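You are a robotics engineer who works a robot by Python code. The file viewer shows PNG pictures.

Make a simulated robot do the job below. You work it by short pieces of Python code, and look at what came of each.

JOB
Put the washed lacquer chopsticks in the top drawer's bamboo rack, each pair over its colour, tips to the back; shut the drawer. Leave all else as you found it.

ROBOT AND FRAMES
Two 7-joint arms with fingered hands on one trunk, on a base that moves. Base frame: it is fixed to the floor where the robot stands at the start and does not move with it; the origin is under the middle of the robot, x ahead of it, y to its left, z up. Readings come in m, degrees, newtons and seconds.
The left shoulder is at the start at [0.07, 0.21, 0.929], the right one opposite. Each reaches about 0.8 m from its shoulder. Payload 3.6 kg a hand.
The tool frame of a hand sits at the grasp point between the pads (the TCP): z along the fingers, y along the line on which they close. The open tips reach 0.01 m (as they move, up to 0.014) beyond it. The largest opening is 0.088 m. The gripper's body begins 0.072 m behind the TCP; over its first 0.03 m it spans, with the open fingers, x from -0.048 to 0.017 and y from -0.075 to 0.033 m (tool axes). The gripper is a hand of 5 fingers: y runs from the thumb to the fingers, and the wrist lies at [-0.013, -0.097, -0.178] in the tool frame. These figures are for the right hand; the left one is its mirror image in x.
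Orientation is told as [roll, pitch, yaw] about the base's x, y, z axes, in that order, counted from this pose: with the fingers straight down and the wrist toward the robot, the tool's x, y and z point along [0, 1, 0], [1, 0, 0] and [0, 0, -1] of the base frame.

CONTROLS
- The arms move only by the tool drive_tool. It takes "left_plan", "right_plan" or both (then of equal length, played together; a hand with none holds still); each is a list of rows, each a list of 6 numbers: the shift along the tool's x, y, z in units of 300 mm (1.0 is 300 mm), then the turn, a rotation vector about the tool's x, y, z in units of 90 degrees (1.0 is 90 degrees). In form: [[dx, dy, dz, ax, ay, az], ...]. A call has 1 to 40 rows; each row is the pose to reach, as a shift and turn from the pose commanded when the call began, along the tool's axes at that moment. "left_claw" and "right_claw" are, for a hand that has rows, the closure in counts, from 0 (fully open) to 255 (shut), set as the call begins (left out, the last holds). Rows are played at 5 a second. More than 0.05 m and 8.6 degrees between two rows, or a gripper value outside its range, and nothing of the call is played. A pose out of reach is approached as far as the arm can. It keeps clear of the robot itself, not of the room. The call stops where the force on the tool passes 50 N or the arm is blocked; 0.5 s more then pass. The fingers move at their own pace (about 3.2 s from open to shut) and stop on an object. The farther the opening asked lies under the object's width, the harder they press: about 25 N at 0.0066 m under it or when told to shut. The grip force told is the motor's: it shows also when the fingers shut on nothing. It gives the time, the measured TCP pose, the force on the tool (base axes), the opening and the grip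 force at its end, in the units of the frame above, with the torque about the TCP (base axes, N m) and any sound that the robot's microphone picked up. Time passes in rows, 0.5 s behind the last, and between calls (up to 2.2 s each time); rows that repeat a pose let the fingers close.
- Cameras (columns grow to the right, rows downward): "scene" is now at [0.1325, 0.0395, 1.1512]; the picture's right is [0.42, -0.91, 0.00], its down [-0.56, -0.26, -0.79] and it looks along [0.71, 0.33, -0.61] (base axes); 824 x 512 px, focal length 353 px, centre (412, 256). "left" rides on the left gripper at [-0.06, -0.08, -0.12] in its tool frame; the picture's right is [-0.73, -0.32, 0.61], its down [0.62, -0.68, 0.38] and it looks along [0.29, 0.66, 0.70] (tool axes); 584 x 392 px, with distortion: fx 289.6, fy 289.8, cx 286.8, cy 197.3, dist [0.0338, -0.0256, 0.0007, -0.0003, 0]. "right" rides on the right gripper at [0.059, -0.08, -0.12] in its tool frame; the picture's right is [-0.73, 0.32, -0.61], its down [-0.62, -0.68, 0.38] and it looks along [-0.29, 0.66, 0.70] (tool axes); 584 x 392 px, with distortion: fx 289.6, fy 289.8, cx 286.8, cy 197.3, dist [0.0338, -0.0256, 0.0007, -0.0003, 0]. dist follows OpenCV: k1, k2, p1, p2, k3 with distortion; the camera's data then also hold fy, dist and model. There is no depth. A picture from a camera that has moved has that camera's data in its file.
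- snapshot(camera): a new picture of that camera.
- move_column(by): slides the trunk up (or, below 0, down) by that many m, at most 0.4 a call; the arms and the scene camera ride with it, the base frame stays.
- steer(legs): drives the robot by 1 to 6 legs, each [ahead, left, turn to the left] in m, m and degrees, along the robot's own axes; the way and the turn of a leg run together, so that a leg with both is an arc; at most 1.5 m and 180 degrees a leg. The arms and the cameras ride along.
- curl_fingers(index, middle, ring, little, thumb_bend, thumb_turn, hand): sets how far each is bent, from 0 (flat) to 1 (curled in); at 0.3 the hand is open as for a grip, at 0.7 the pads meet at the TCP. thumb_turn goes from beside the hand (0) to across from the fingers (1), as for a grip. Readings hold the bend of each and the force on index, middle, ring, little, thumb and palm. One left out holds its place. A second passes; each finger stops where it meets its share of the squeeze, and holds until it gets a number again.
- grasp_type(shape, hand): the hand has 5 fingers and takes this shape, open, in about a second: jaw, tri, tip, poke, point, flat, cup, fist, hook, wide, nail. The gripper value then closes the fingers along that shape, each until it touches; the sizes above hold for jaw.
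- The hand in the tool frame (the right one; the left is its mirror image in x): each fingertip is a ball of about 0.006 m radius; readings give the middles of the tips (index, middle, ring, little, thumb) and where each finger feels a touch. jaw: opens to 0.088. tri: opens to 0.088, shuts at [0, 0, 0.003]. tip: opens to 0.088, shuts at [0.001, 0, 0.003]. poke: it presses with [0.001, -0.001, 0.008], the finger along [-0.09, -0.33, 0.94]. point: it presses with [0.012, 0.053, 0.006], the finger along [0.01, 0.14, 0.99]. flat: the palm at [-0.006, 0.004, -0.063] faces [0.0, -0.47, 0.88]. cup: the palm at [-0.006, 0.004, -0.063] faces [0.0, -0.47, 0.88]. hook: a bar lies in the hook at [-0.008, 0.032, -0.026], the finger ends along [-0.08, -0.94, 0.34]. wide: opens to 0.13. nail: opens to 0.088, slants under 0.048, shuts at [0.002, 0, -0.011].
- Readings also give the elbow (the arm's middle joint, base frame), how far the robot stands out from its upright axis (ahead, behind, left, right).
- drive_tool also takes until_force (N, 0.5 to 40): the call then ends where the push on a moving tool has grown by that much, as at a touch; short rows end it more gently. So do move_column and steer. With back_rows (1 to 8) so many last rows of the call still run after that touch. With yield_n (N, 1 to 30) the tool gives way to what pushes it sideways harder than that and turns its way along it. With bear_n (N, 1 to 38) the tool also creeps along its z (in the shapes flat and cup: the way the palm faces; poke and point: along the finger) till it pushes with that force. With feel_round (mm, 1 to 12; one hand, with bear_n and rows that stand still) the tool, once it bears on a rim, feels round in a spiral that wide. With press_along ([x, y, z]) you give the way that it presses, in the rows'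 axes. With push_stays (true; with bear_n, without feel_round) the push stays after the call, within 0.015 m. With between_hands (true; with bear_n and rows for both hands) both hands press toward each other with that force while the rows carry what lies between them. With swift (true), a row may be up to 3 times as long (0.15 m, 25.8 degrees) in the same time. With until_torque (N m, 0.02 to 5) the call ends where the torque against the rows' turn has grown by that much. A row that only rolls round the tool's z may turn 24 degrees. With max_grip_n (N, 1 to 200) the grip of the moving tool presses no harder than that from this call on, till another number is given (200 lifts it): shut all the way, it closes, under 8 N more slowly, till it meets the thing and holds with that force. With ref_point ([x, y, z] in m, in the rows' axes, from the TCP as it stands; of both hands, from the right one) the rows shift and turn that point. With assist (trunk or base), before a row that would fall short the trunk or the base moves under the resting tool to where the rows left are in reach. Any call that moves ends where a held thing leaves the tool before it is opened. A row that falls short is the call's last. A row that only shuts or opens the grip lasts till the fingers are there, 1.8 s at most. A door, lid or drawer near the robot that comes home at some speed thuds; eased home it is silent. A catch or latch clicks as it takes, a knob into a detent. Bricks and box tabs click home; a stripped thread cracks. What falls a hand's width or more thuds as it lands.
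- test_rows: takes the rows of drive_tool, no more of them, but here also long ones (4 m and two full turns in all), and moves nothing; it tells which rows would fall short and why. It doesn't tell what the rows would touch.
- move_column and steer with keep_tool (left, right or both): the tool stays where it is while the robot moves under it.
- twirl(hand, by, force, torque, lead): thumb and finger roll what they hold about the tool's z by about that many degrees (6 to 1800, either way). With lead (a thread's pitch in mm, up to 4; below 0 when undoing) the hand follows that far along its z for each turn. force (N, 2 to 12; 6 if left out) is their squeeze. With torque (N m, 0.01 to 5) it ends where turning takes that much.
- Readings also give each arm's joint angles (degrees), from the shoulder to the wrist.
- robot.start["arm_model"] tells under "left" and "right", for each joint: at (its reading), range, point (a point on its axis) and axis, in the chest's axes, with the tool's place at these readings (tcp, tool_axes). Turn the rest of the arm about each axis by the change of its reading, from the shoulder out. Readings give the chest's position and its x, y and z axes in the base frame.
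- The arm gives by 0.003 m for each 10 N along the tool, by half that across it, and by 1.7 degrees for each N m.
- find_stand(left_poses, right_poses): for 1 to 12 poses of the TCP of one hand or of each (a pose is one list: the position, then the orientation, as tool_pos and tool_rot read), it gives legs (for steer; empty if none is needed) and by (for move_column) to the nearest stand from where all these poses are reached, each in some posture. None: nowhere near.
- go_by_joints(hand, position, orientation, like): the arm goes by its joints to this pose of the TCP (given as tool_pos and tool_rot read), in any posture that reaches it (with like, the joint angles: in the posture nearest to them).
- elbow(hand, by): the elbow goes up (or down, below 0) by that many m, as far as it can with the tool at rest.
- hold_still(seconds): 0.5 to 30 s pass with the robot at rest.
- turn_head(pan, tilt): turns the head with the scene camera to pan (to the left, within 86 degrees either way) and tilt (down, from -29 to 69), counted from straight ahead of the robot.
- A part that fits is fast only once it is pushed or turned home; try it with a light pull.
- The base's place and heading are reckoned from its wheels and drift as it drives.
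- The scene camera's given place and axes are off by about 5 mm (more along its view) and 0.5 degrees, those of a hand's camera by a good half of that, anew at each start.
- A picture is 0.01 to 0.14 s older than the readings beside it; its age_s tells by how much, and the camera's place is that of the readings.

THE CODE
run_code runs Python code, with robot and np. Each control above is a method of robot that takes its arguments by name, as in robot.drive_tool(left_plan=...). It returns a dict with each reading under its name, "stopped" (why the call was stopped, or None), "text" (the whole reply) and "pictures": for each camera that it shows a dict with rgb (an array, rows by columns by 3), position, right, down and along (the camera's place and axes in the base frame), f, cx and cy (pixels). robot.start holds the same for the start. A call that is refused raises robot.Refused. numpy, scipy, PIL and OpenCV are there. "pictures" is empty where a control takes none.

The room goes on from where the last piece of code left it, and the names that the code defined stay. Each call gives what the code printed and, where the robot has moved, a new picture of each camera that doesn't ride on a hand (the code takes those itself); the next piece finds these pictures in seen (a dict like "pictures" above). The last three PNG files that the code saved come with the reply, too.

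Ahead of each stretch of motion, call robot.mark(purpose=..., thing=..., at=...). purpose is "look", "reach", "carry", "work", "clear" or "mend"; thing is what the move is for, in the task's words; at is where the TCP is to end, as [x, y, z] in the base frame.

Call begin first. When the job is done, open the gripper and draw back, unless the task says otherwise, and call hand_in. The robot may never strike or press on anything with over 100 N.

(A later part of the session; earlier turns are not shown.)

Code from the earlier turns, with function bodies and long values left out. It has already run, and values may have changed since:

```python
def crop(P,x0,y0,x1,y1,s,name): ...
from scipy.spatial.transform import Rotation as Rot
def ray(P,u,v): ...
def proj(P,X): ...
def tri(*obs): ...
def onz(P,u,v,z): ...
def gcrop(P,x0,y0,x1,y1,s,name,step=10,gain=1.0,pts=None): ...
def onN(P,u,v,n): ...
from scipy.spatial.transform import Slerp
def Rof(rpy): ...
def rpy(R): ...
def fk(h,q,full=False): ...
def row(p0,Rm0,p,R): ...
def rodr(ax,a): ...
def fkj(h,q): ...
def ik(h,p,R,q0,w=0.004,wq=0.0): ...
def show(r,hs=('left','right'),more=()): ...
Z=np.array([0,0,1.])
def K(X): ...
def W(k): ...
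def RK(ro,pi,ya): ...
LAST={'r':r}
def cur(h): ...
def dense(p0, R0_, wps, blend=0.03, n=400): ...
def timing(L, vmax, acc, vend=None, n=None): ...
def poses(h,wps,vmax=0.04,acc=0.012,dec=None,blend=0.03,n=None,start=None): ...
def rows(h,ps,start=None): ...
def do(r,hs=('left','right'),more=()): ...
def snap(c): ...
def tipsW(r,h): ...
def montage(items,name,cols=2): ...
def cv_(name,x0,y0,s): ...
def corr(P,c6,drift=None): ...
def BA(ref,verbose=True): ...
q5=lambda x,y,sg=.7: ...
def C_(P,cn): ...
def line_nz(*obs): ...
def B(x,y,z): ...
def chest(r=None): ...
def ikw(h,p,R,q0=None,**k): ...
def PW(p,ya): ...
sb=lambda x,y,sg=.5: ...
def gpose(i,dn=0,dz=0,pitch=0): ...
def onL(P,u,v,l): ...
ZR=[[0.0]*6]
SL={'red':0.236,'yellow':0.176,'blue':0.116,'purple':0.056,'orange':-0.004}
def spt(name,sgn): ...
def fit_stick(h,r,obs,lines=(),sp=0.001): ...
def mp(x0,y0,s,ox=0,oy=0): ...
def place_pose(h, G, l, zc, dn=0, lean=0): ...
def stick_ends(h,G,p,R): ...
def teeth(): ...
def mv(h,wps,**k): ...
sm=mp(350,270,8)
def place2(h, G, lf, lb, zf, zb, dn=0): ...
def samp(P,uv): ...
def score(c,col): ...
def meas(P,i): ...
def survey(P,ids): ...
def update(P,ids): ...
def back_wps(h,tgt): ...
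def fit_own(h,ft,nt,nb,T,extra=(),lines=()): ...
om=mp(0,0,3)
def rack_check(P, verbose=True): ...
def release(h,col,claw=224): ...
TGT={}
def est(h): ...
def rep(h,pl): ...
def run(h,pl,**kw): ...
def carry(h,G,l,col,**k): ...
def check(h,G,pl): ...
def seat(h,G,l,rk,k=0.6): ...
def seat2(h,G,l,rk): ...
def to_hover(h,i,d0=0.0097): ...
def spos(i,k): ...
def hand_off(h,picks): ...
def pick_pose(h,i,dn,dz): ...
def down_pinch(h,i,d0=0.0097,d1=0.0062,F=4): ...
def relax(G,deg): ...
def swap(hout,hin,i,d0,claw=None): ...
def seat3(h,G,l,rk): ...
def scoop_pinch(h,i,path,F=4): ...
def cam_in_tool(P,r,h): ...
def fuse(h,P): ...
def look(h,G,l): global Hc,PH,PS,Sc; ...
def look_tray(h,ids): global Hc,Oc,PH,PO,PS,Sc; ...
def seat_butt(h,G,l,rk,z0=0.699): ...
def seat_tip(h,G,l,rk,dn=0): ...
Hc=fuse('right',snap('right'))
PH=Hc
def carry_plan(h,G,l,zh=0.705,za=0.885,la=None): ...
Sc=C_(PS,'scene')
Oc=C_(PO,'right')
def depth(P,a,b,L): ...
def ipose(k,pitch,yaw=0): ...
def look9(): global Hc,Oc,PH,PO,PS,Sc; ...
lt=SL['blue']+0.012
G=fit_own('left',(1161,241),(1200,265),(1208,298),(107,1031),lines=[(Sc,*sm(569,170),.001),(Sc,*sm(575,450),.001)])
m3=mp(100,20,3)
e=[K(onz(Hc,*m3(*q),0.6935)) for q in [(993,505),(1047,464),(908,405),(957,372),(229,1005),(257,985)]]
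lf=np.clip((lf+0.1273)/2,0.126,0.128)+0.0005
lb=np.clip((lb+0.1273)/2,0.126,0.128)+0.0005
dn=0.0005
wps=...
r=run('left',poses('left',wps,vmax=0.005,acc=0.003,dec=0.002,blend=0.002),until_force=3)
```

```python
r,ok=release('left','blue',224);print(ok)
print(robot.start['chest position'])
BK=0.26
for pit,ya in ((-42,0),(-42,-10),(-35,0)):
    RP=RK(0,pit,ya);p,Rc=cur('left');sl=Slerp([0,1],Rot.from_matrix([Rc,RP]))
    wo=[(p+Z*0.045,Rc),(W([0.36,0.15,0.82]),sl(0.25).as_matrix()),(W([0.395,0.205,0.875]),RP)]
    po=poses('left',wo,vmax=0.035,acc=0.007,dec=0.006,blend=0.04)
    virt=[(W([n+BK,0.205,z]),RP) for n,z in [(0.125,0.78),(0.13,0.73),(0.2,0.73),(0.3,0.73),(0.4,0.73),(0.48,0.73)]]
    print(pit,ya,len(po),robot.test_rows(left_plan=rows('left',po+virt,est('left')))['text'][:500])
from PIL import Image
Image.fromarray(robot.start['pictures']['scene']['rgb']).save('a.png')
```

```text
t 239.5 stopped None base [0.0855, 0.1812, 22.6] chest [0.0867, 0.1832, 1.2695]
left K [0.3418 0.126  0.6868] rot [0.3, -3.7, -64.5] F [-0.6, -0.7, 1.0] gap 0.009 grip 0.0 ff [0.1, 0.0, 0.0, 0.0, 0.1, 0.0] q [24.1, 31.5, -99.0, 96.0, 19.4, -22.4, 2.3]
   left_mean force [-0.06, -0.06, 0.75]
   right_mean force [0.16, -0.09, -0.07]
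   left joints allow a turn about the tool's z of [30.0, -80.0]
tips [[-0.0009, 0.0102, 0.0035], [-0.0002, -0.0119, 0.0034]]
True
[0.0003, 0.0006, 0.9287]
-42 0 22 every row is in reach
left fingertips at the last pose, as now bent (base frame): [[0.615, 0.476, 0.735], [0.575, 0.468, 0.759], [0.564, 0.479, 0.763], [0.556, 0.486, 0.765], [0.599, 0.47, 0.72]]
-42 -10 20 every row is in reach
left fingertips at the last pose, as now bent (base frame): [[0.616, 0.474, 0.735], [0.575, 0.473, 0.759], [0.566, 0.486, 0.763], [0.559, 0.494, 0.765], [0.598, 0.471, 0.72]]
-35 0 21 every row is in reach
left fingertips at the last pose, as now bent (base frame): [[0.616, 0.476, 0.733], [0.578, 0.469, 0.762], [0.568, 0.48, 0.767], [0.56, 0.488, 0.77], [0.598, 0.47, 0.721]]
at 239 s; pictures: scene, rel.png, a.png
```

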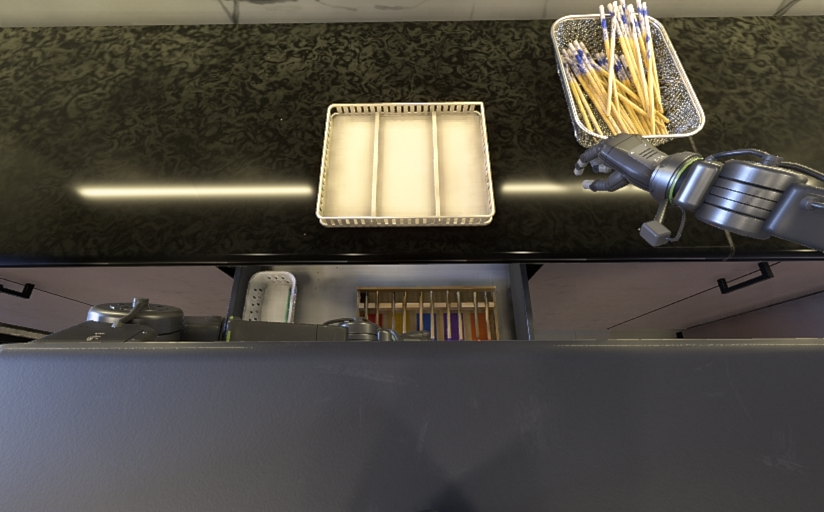

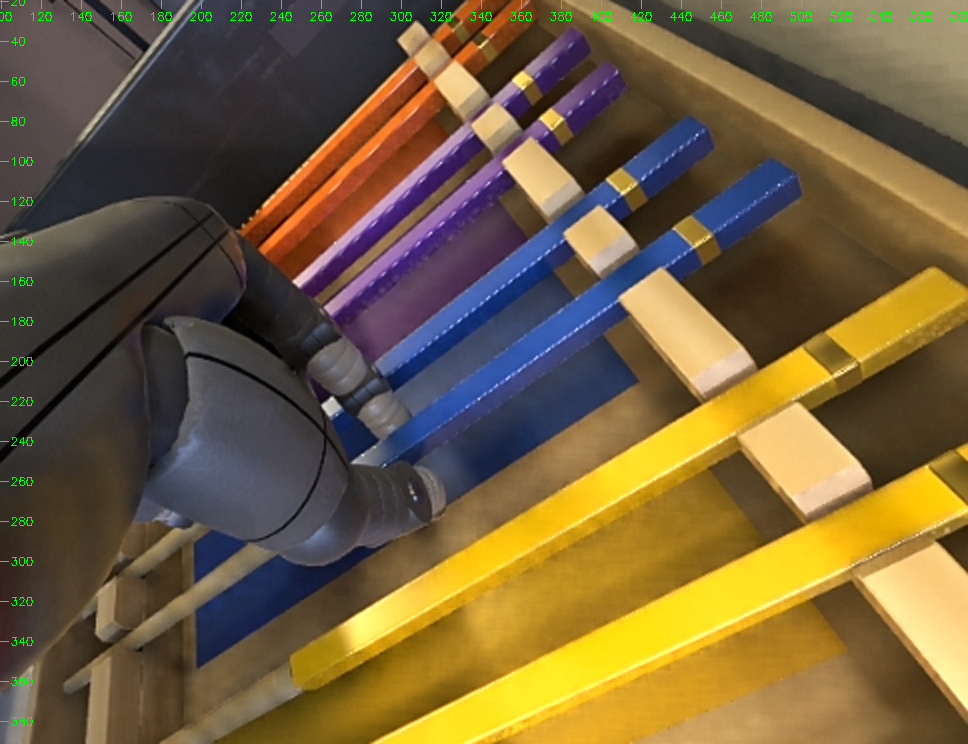

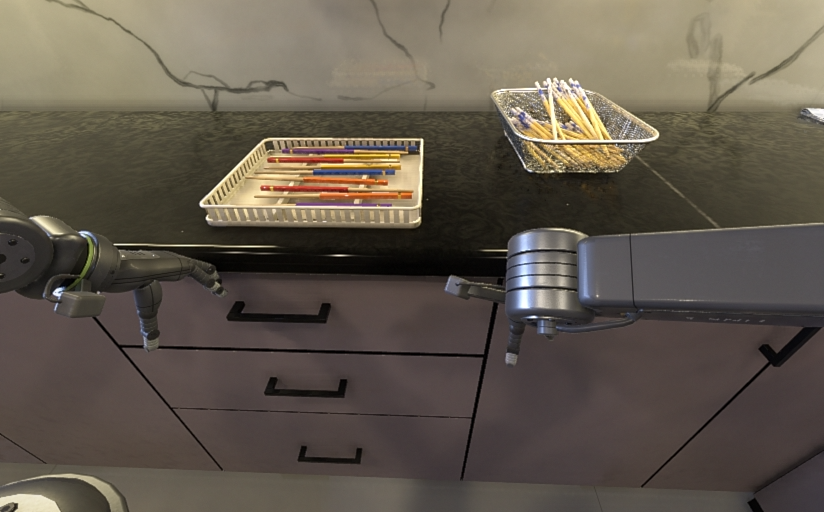

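```python
RP=RK(0,-42,-10);p,Rc=cur('left');sl=Slerp([0,1],Rot.from_matrix([Rc,RP]))
wo=[(p+Z*0.045,Rc),(W([0.36,0.15,0.82]),sl(0.25).as_matrix()),(W([0.395,0.205,0.875]),RP)]
po=poses('left',wo,vmax=0.035,acc=0.006,dec=0.006,blend=0.03)
robot.mark(purpose='clear',thing='blue lacquer chopstick',at=list(wo[-1][0]))
r=run('left',po)
PH=snap('left');gcrop(PH,0,0,584,392,2.5,'hand.png',step=50,gain=1.2)
PS=snap('scene');gcrop(PS,350,270,505,345,8,'a.png',gain=1.5)
print(r['stands out'])
```

```text
t 244.1 stopped None base [0.0855, 0.1812, 22.6] chest [0.0852, 0.1816, 1.2696]
left K [0.395  0.2043 0.8768] rot [0.0, -42.1, 12.4] F [-0.2, 0.1, 1.6] gap 0.0095 grip 0.1 ff [0.0, 0.0, 0.0, 0.0, 0.0, 0.0] q [-46.3, 23.7, -38.2, 122.4, -108.4, -35.3, 103.5]
   left joints allow a turn about the tool's z of [30.0, -40.0]
left rows 21 err mm [ 0.0369 -0.7246  1.8   ] deg [-0.0175 -0.0985 -0.2   ] tips [[0.0004, 0.0109, 0.0039], [-0.0002, -0.0119, 0.0034]] elbow [0.0232 0.4537 1.0543]
[0.463, 0.267, 0.389, 0.583]
at 244 s; pictures: scene, hand.png, a.png
```

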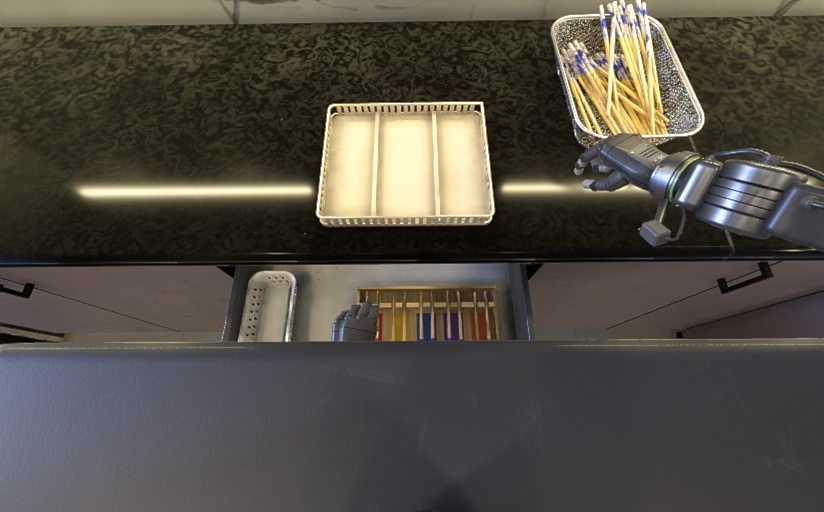

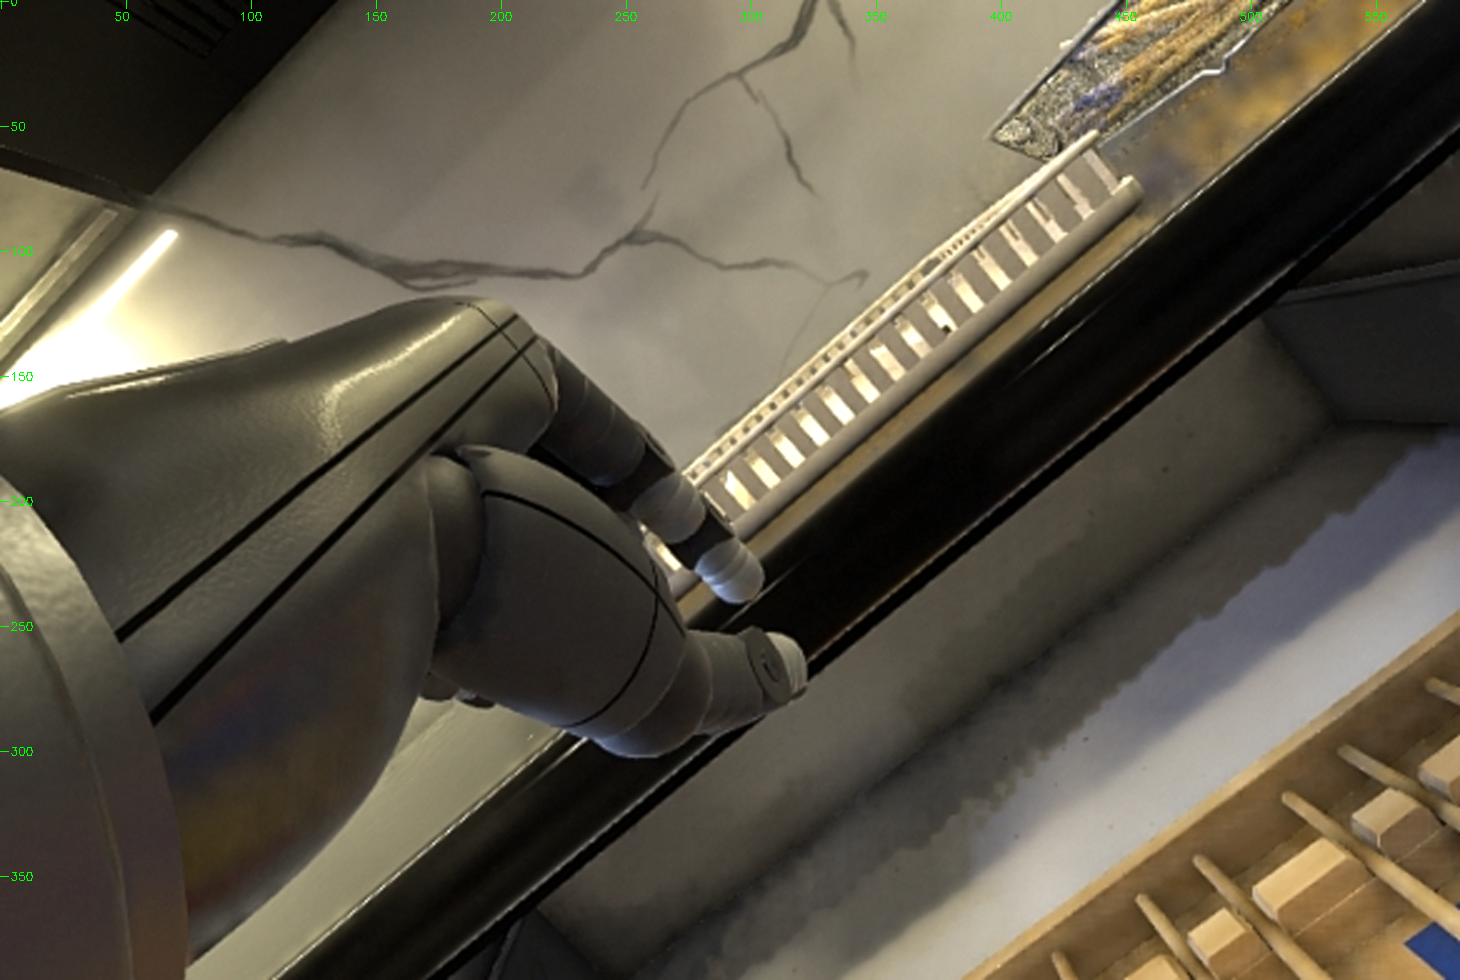

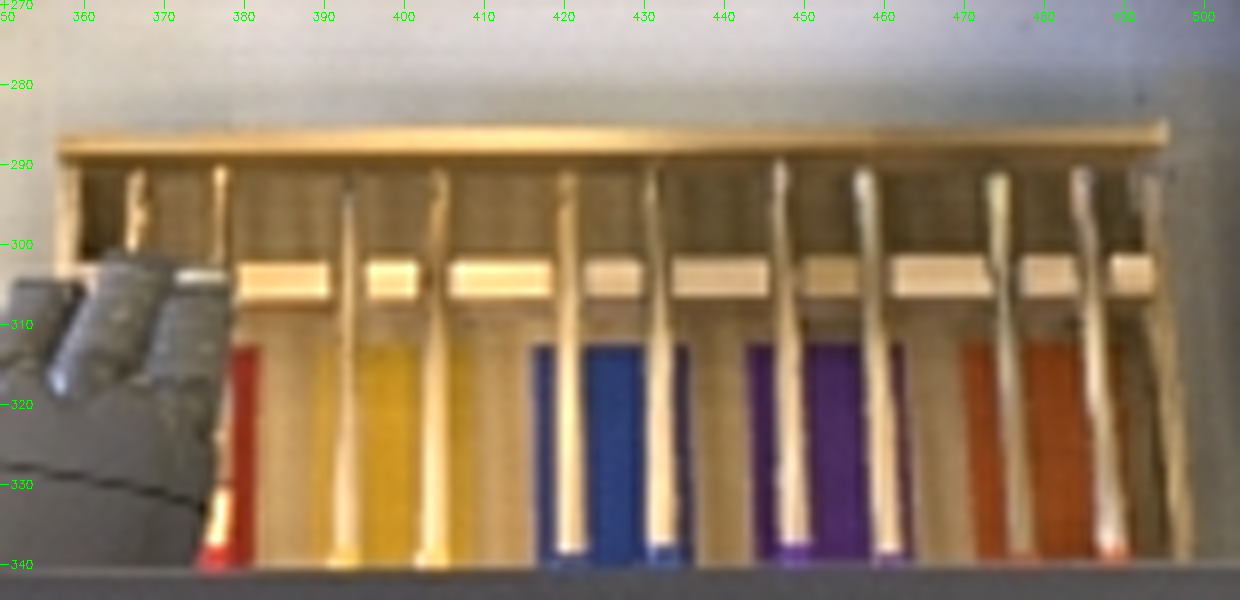

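```python
robot.mark(purpose='reach',thing='top drawer',at=list(W([0.145,0.205,0.728])))
r=do(robot.steer(legs=[[-0.255,0,0]]));TGT.clear()
PS=snap('scene');Sc=C_(PS,'scene')
pts=W(np.array([[0.165,0.137,0.7495],[0.165,0.288,0.7495],[0.198,-0.115,0.823],[0.198,0.54,0.823],[0.198,0.2,0.823],[0.4576,0.1275,0.6935],[0.274,0.1275,0.6935]]))
print(proj(Sc,pts))
gcrop(PS,340,160,520,290,8,'a.png',gain=1.5,pts=proj(Sc,pts))
PO=snap('right');Oc=C_(PO,'right');gcrop(PO,0,0,584,392,2.5,'b.png',step=50,gain=1.2,pts=proj(Oc,pts))
PH=snap('left');Hc=fuse('left',PH);gcrop(PH,0,0,584,392,2,'hand.png',step=50,gain=1.2,pts=proj(Hc,pts))
```

```text
t 246.1 stopped None base [-0.1501, 0.0851, 22.6] chest [-0.1452, 0.0854, 1.269]
left K [0.143  0.2046 0.8764] rot [-0.1, -41.9, 12.5] F [0.0, 0.3, -0.3] gap 0.0095 grip 0.1 ff [0.0, 0.0, 0.0, 0.0, 0.1, 0.0] q [-46.3, 23.6, -38.1, 122.5, -108.1, -35.2, 103.2]
right K [ 0.3289 -0.1247  0.9905] rot [0.0, -19.9, 53.8] F [0.3, 1.3, 0.0] gap 0.01 grip 0.1 ff [0.0, 0.0, 0.1, 0.0, 0.0, 0.1] q [68.9, 88.3, -100.3, 129.1, 19.3, -15.8, 56.0]
[[415.3606 317.3952]
 [339.8839 317.9949]
 [552.4423 289.6436]
 [197.2115 292.6725]
 [380.9168 291.1061]
 [418.1625 204.5578]
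 [419.1611 275.083 ]]
at 246 s; pictures: scene, a.png, b.png, hand.png
```

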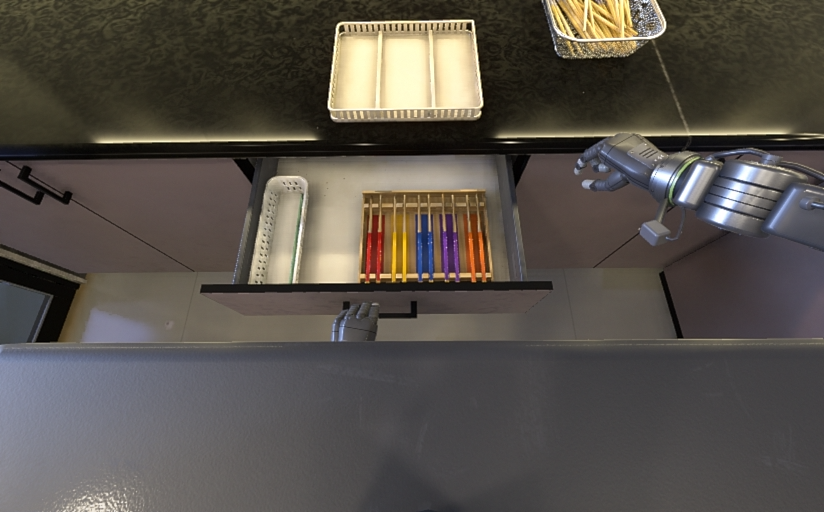

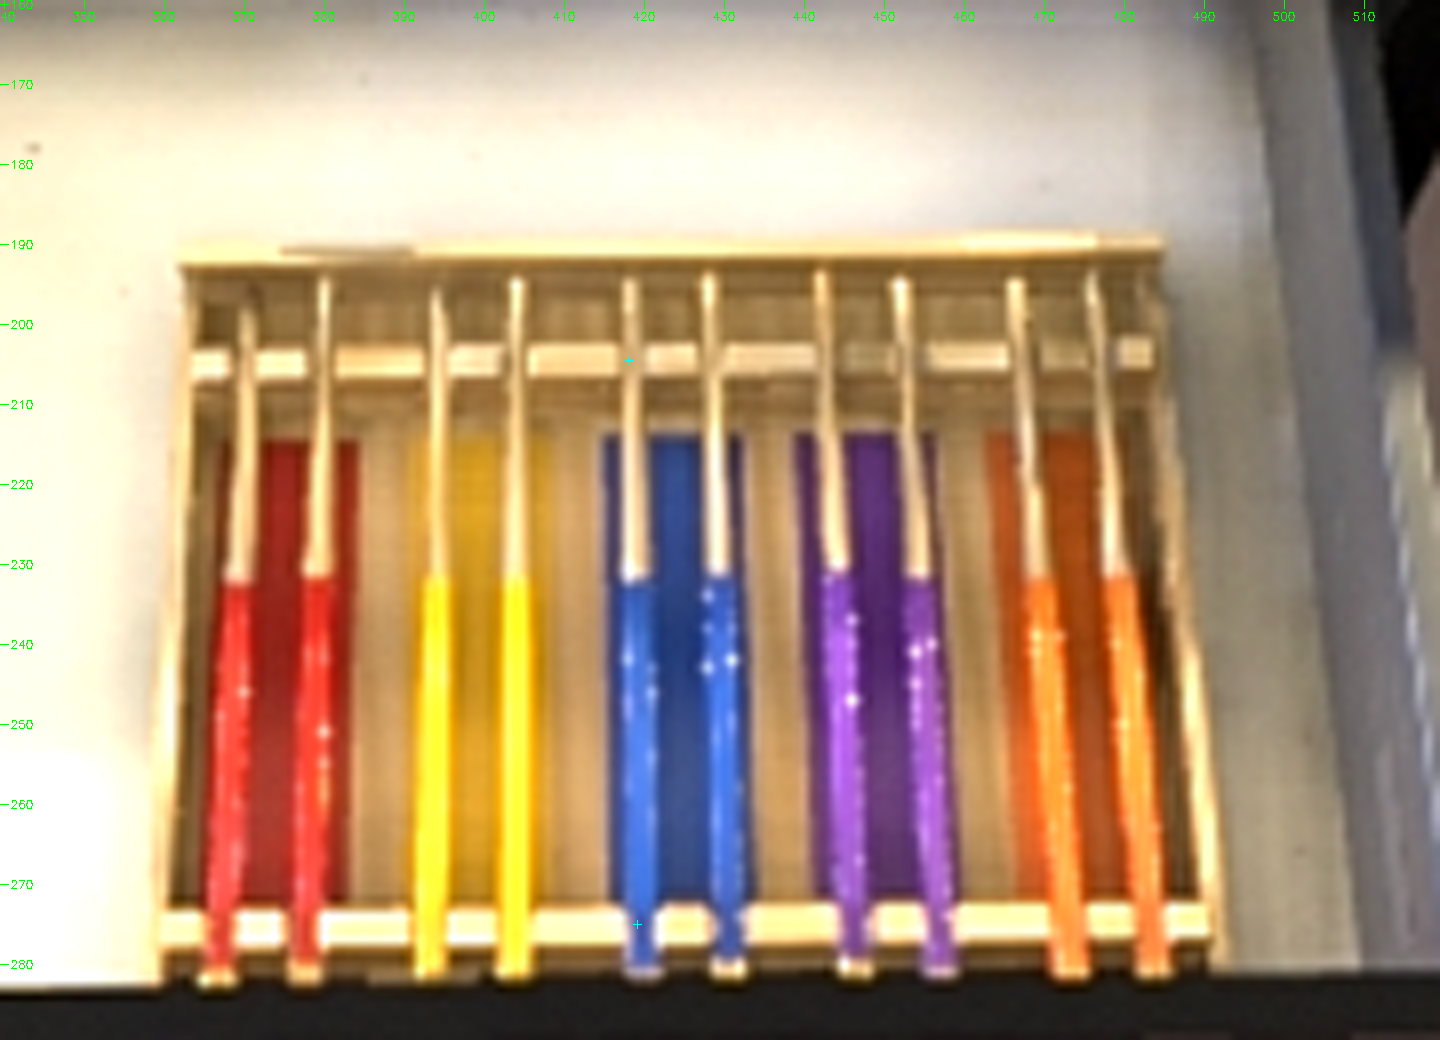

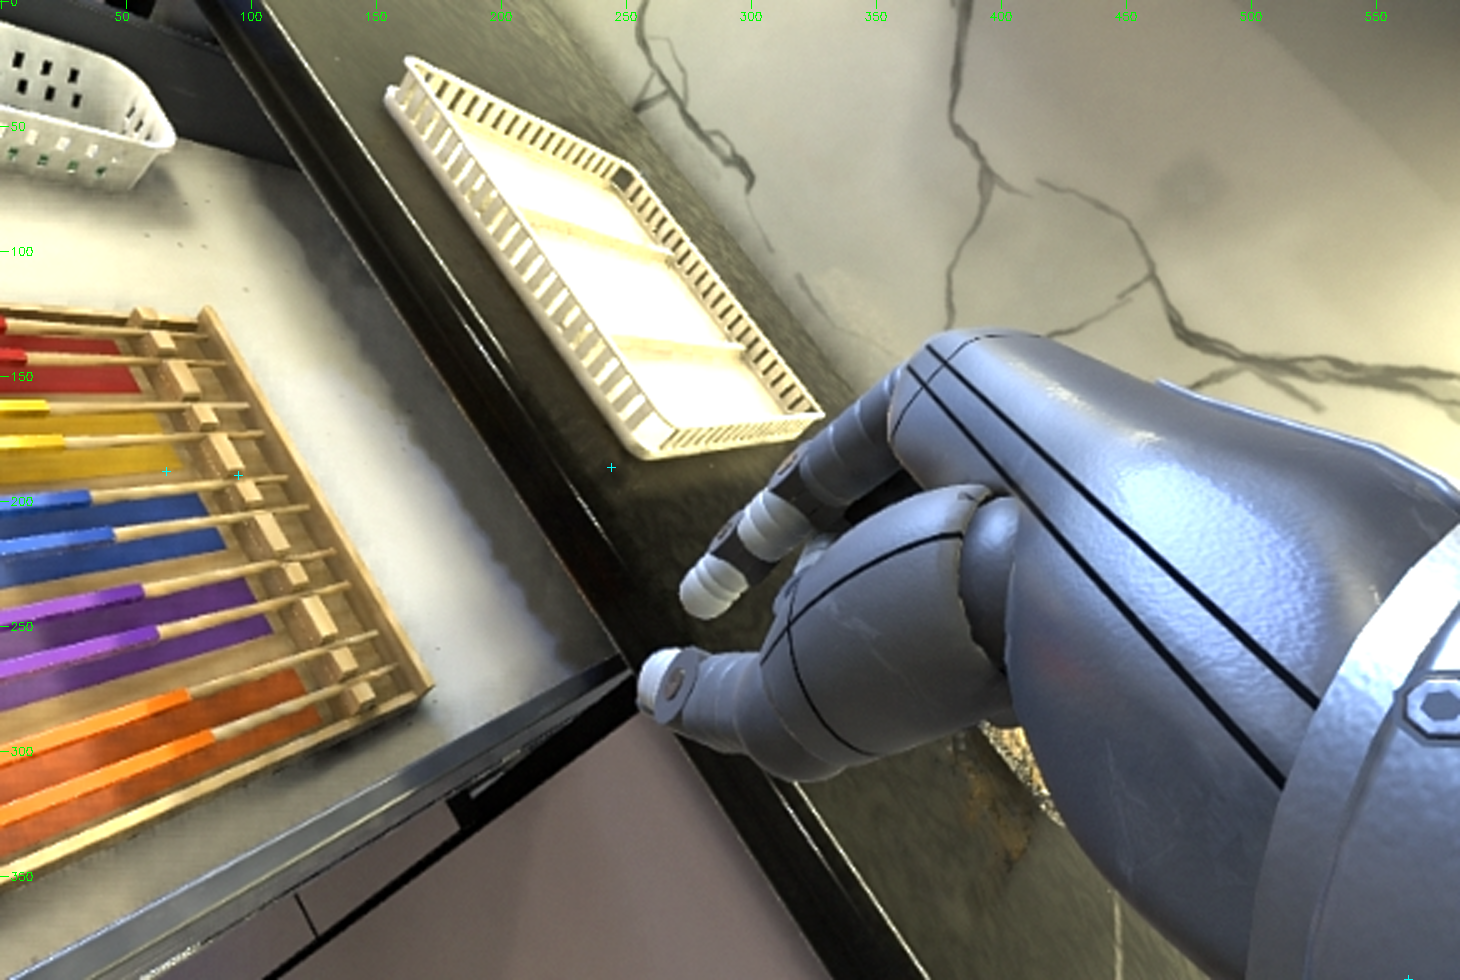

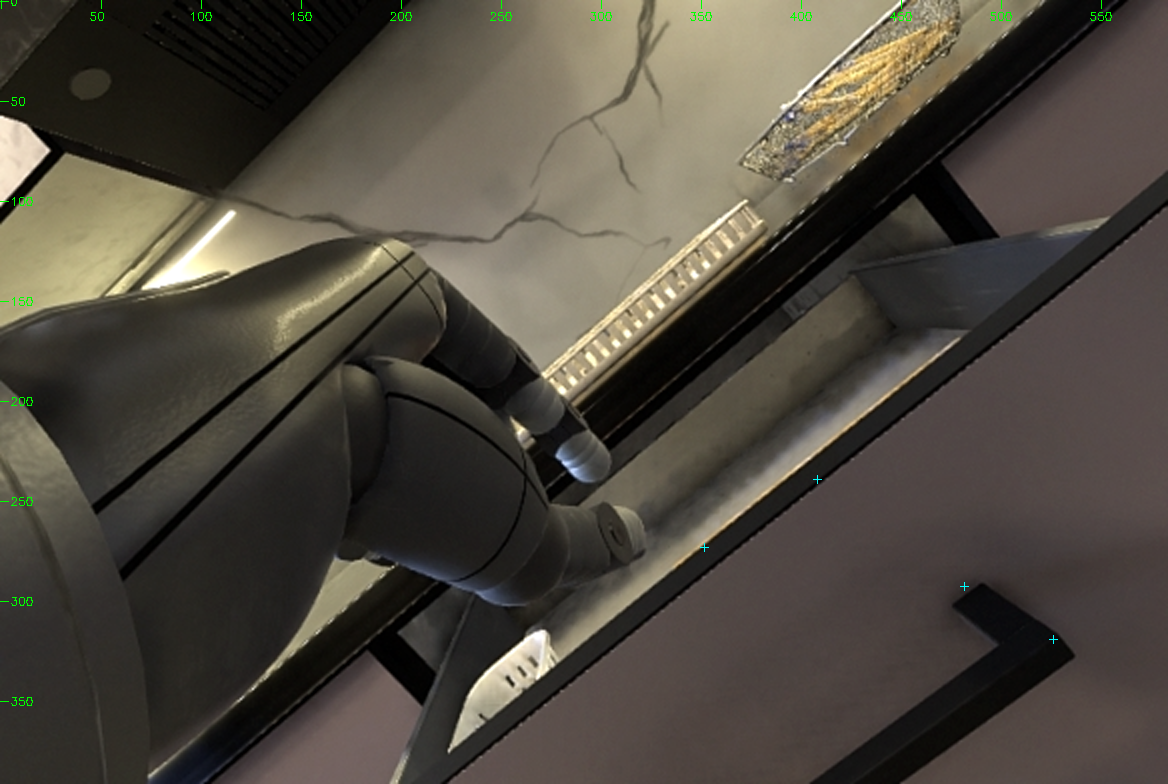

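```python
print('handle corner',[K(x) if i==0 else x for i,x in enumerate(tri((Hc,529.5,315),(Sc,417.2,317)))])
wps=[(W([0.122,0.207,0.775]),RP),(W([0.122,0.208,0.729]),RP),(W([0.138,0.208,0.729]),RP)]
r=run('left',poses('left',wps,vmax=0.025,acc=0.007,dec=0.004,blend=0.012))
PH=snap('left');Hc=fuse('left',PH);gcrop(PH,0,0,584,392,2,'hand.png',step=50,gain=1.6,pts=proj(Hc,pts[:2]))
PS=snap('scene');Sc=C_(PS,'scene');gcrop(PS,320,280,440,345,10,'a.png',gain=1.8)
```

```text
handle corner [array([0.1659, 0.1336, 0.7495]), [0.0003, 0.0003]]
t 248.9 stopped None base [-0.1501, 0.085, 22.6] chest [-0.1466, 0.0835, 1.269]
left K [0.1343 0.2072 0.7301] rot [-0.1, -42.2, 12.4] F [0.0, 0.1, -0.5] gap 0.0095 grip 0.0 ff [0.1, 0.0, 0.1, 0.1, 0.0, 0.0] q [-28.6, 20.5, -47.9, 84.2, -121.8, -50.6, 132.4]
   left joints allow a turn about the tool's z of [150.0, -60.0]
left rows 11 err mm [-3.6641 -0.815   1.1   ] deg [-0.1081 -0.1839 -0.267 ] tips [[0.0004, 0.0109, 0.0039], [-0.0002, -0.0119, 0.0034]] elbow [-0.1602  0.4336  1.0004]
at 249 s; pictures: scene, hand.png, a.png
```

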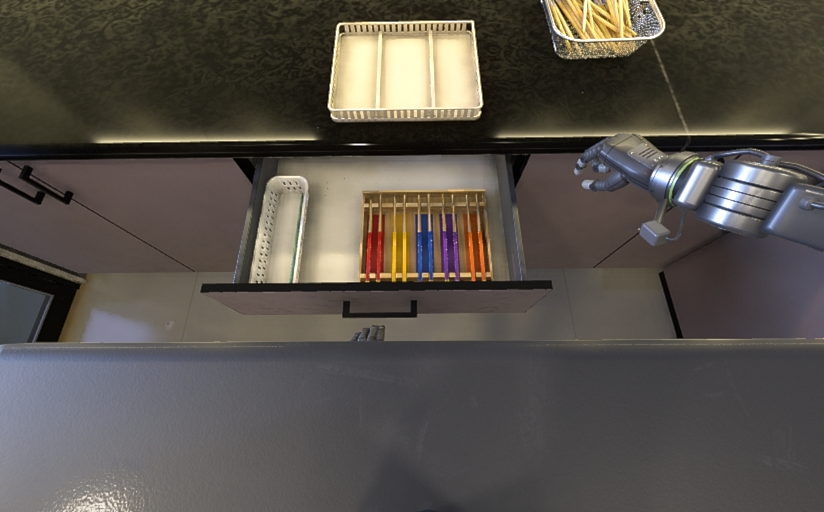

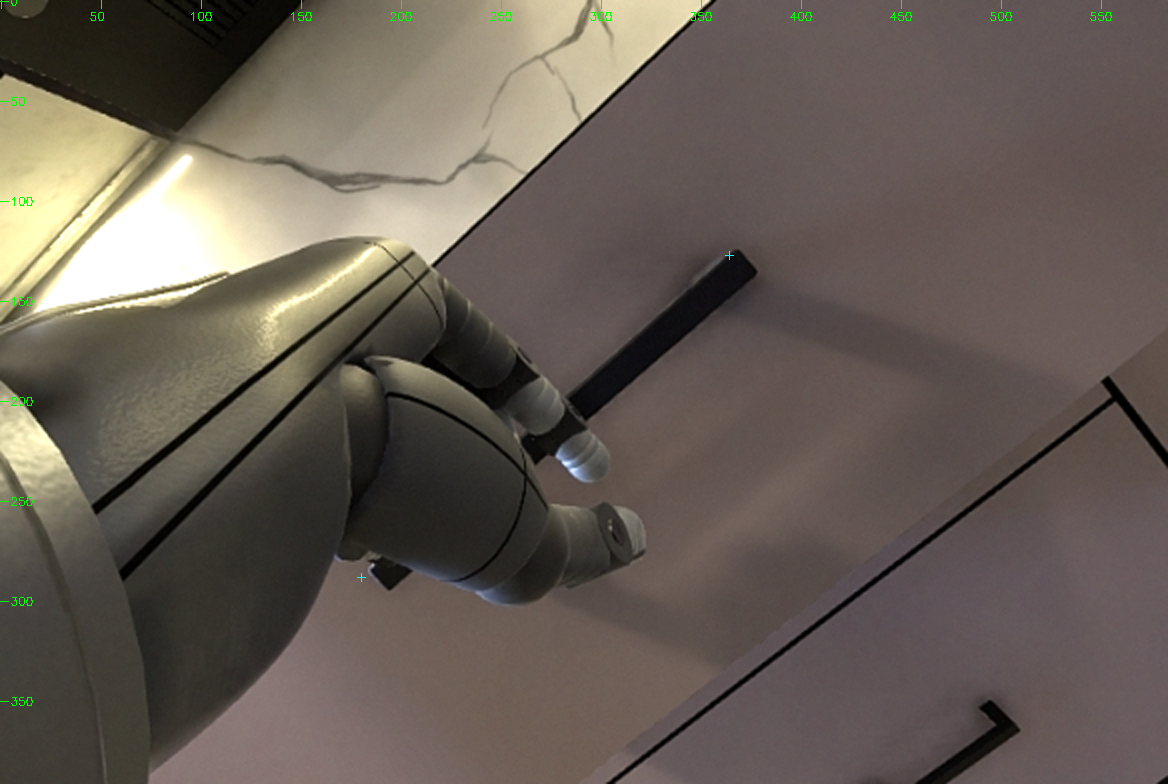

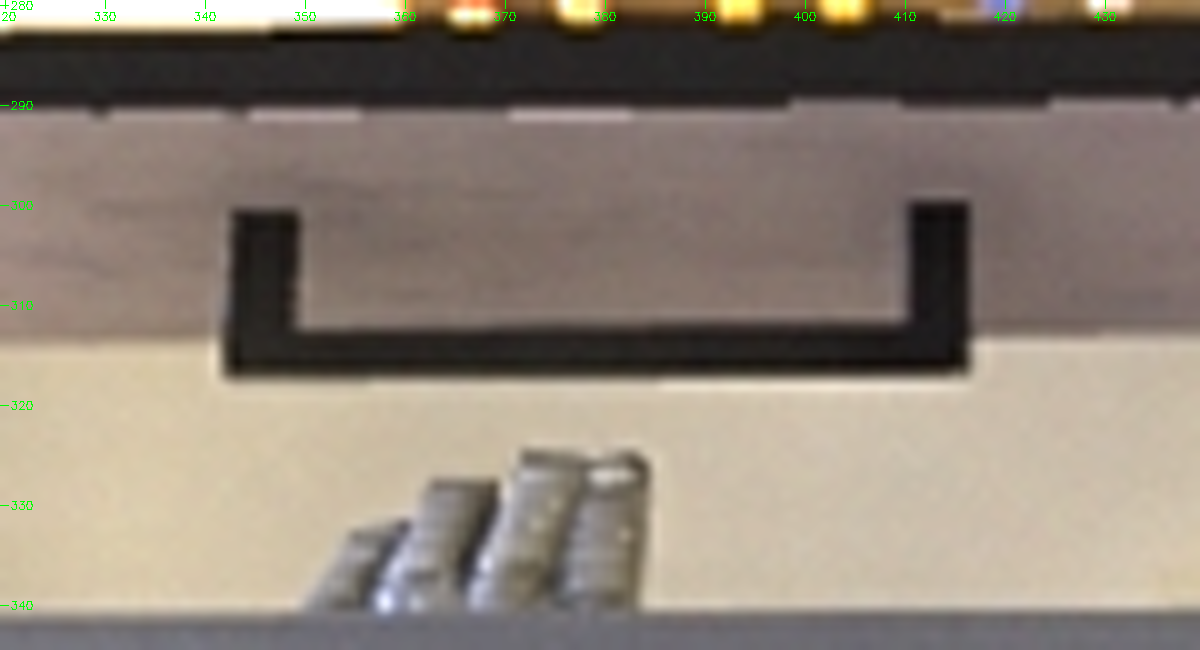

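```python
k0=K(cur('left')[0])
st=[0.003,0.005,0.005,0.005,0.007,0.010,0.013,0.016,0.019,0.022]+[0.024]*5+[0.022,0.019,0.016,0.013,0.010,0.007,0.005,0.004]
s=np.cumsum(st);s*= (0.455-k0[0])/s[-1]
pl=[(W([k0[0]+x,0.208,0.727+0.002*max(0,1-i/2)]),RP) for i,x in enumerate(s)]
robot.mark(purpose='work',thing='top drawer',at=list(W([0.472,0.208,0.727])))
r=run('left',pl);print([l for l in r['text'].split('\n') if 'sound' in l or 'hear' in l])
PS=snap('scene');Sc=C_(PS,'scene');gcrop(PS,200,120,580,240,4,'a.png',gain=1.8)
PO=snap('right');Oc=C_(PO,'right');gcrop(PO,0,0,400,392,3,'b.png',step=50,gain=1.4)
```

```text
t 254.1 stopped None base [-0.1501, 0.0851, 22.6] chest [-0.1464, 0.0836, 1.27]
left K [0.4551 0.2092 0.7264] rot [0.0, -42.1, 12.7] F [0.3, -0.3, 0.5] gap 0.0107 grip 0.0 ff [0.0, 0.0, 0.0, 0.0, 0.1, 0.0] q [16.7, 7.4, -46.4, 47.0, -113.4, -31.3, 143.2]
   stopped None
   clock 254.1
   left_tool_pos [0.3398, 0.368, 0.7264]
   left_tool_rot [0.0, -42.1, 12.7]
   left_force [0.3, -0.3, 0.5]
   left_wrist_torque [0.02, -0.01, 0.02]
   left_finger_gap 0.0107
   left_grip_force 0.0
   left_shape tip
   left_bend [0.64, 0.93, 0.95, 0.96, 0.65, 1.0]
   left_finger forces [0.0, 0.0, 0.0, 0.0, 0.1, 0.0]
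   left_fingertips [[0.0005, 0.0127, 0.0037], [0.0085, -0.0028, -0.0403], [0.0209, -0.0052, -0.0462], [0.03, -0.007, -0.0518], [-0.0002, -0.0119, 0.0034]]
   left_joint angles [16.7, 7.4, -46.4, 47.0, -113.4, -31.3, 143.2]
   left_elbow [-0.0727, 0.3639, 0.9785]
   right_tool_pos [0.35, 0.01, 0.9903]
   right_tool_rot [0.1, -19.9, 53.7]
   right_force [-0.2, -0.2, 0.1]
   right_wrist_torque [-0.04, 0.03, -0.01]
   right_finger_gap 0.01
   right_grip_force 0.0
   right_shape tip
   right_bend [0.64, 0.93, 0.95, 0.96, 0.66, 1.0]
   right_finger forces [0.0, 0.0, 0.0, 0.0, 0.0, 0.0]
   right_fingertips [[0.0012, 0.0112, 0.0036], [-0.0075, -0.0031, -0.0385], [-0.0213, -0.006, -0.0465], [-0.0312, -0.007, -0.052], [0.0006, -0.0113, 0.0025]]
   right_joint angles [68.9, 88.4, -100.3, 129.3, 19.2, -15.8, 56.1]
   right_elbow [0.1426, -0.3565, 1.2509]
   left joints allow a turn about the tool's z of [120.0, -40.0]
   trunk travel left (down, up) [-0.805, 0.135]
   robot x, y, heading [-0.1501, 0.0851, 22.6]
   stands out [0.578, 0.267, 0.305, 0.584]
   chest position [-0.1464, 0.0836, 1.27]
   chest axes [[0.923, 0.3848, -0.0018], [-0.3848, 0.923, 0.0012], [0.0021, -0.0004, 1.0]]
   head pan, tilt [0.0, 66.9]
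left rows 23 err mm [ 0.1275  1.1578 -0.6   ] deg [-0.0173 -0.0985  0.1   ] tips [[0.0005, 0.0127, 0.0037], [-0.0002, -0.0119, 0.0034]] elbow [0.0727 0.3639 0.9785]
[]
at 254 s; pictures: scene, a.png, b.png
```

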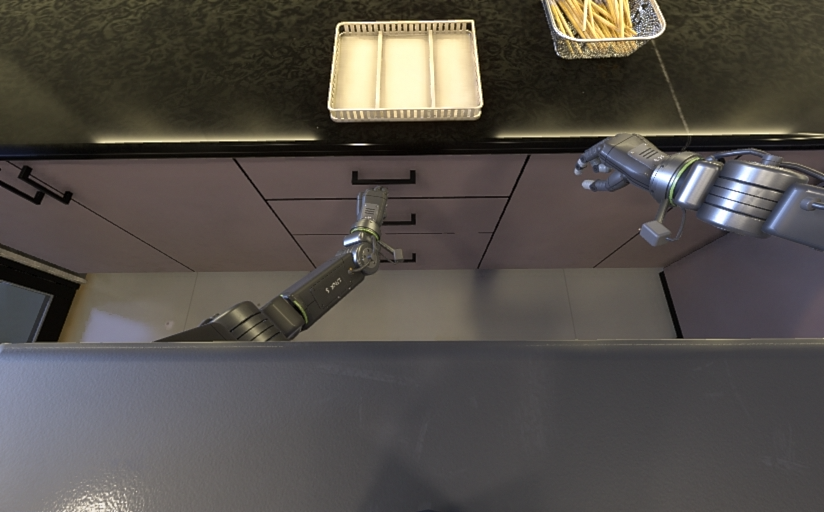

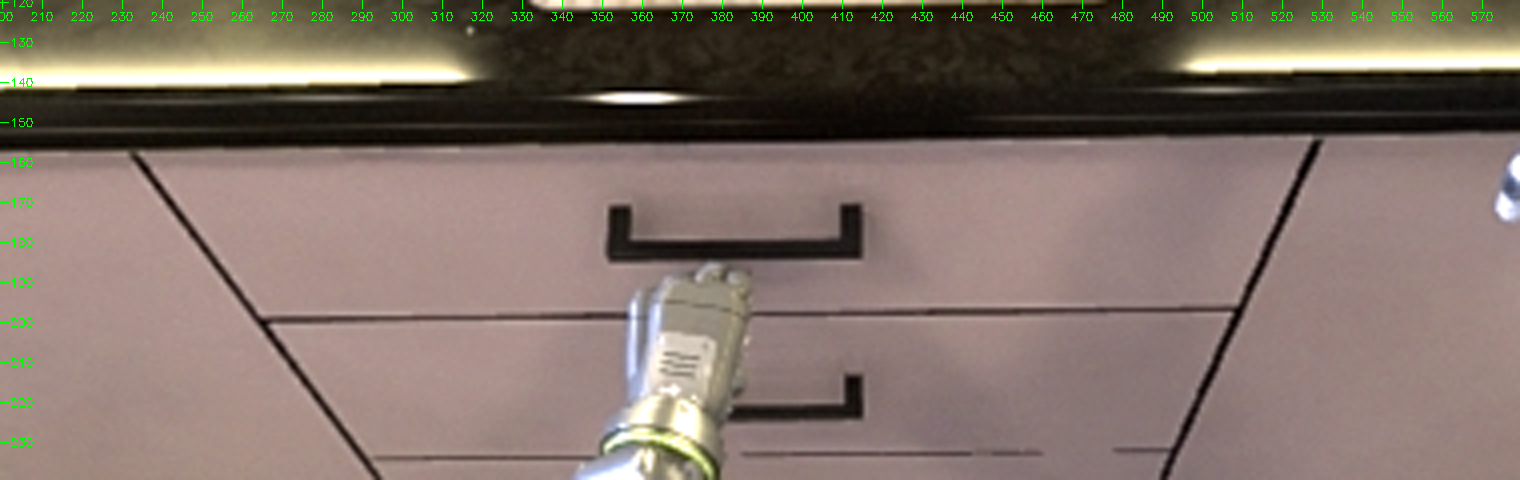

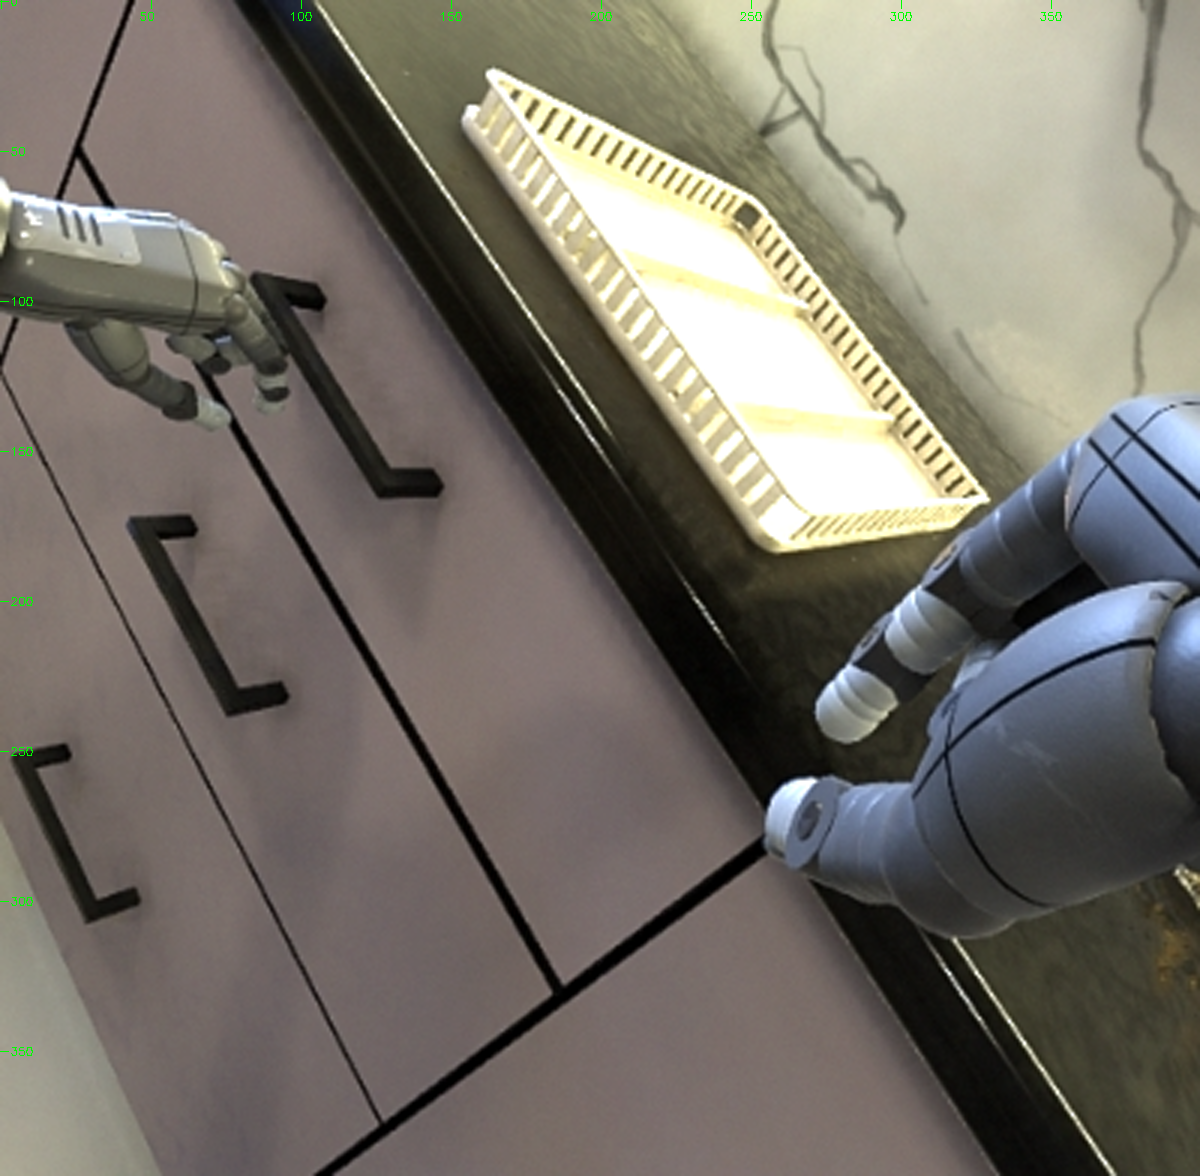

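```python
t=LAST['r']['text']; print(t[:200],'...',t[-500:])
ms=mp(200,120,4);mo=mp(0,0,3)
for nm,s_,o_ in [('top',(862,258),(378,497)),('2nd',(863,418),(228,716))]:
    X,e=tri((Sc,*ms(*s_)),(Oc,*mo(*o_)));print(nm,K(X),e)
gcrop(PO,130,280,260,385,9,'b.png',step=20,gain=1.6)
```

```text
clock: 254.1
left_tool_pos: [0.3398, 0.368, 0.7264]
left_tool_rot: [0.0, -42.1, 12.7]
left_force: [0.3, -0.3, 0.5]
left_wrist_torque: [0.02, -0.01, 0.02]
left_finger_gap: 0.0107
left_grip_force: 0.0
l ... 0.007, -0.052], [0.0006, -0.0113, 0.0025]]
right_joint angles: [68.9, 88.4, -100.3, 129.3, 19.2, -15.8, 56.1]
right_elbow: [0.1426, -0.3565, 1.2509]
left joints allow a turn about the tool's z of: [120.0, -40.0]
trunk travel left (down, up): [-0.805, 0.135]
robot x, y, heading: [-0.1501, 0.0851, 22.6]
stands out: [0.578, 0.267, 0.305, 0.584]
chest position: [-0.1464, 0.0836, 1.27]
chest axes: [[0.923, 0.3848, -0.0018], [-0.3848, 0.923, 0.0012], [0.0021, -0.0004, 1.0]]
head pan, tilt: [0.0, 66.9]
top [0.4834 0.1347 0.7432] [0.0, 0.0]
2nd [0.4851 0.1346 0.5349] [0.0012, 0.0012]
at 254 s; pictures: b.png
```

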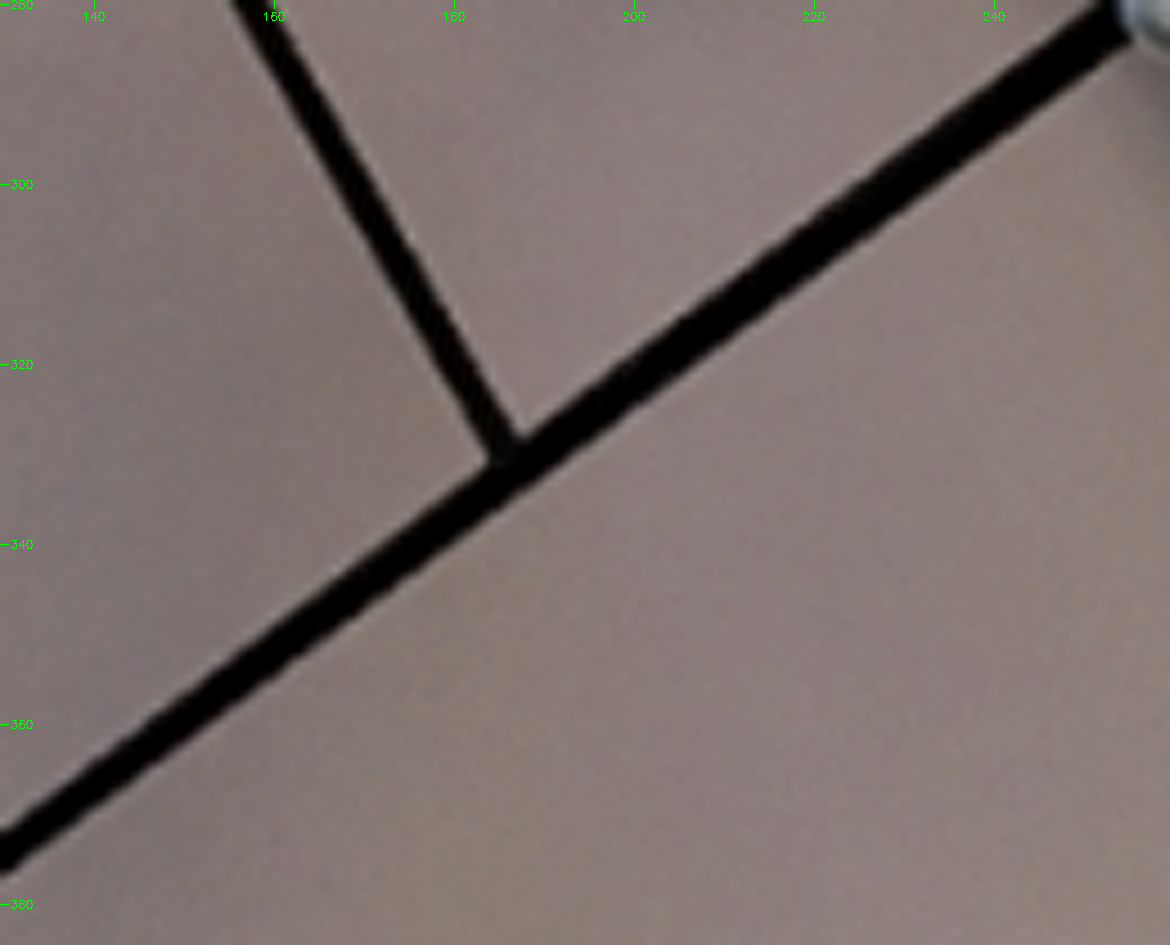

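```python
tg=W([0.29,0.225,0.79]);robot.mark(purpose='clear',thing='top drawer',at=list(tg))
pl=poses('left',[(tg,RP)],vmax=0.022,acc=0.010,dec=0.004)
rw=rows('left',pl,est('left'));print(len(rw),robot.test_rows(left_plan=rw)['text'][:30])
r=robot.drive_tool(left_plan=rw,right_plan=[[0]*6]*len(rw),left_claw=0,right_claw=0);LAST['r']=r
print(r['stopped'],K(np.array(r['left_tool_pos'])),r['left_finger_gap'],r['right_finger_gap'],r['left_force'])
```

```text
11 every row is in reach
left fin
None [0.2902 0.2239 0.7907] 0.088 0.0817 [1.3, -0.3, 0.0]
at 257 s; pictures: scene
```

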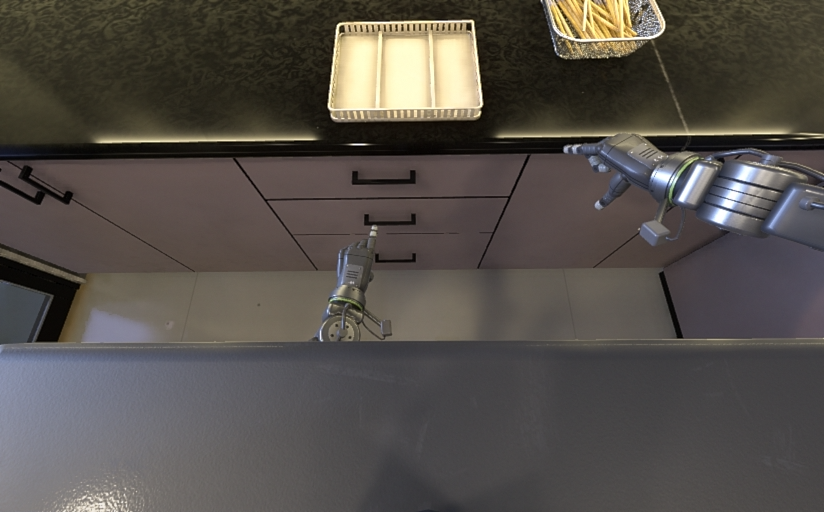

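Request:
hand_in()

```text
Handed in.
```

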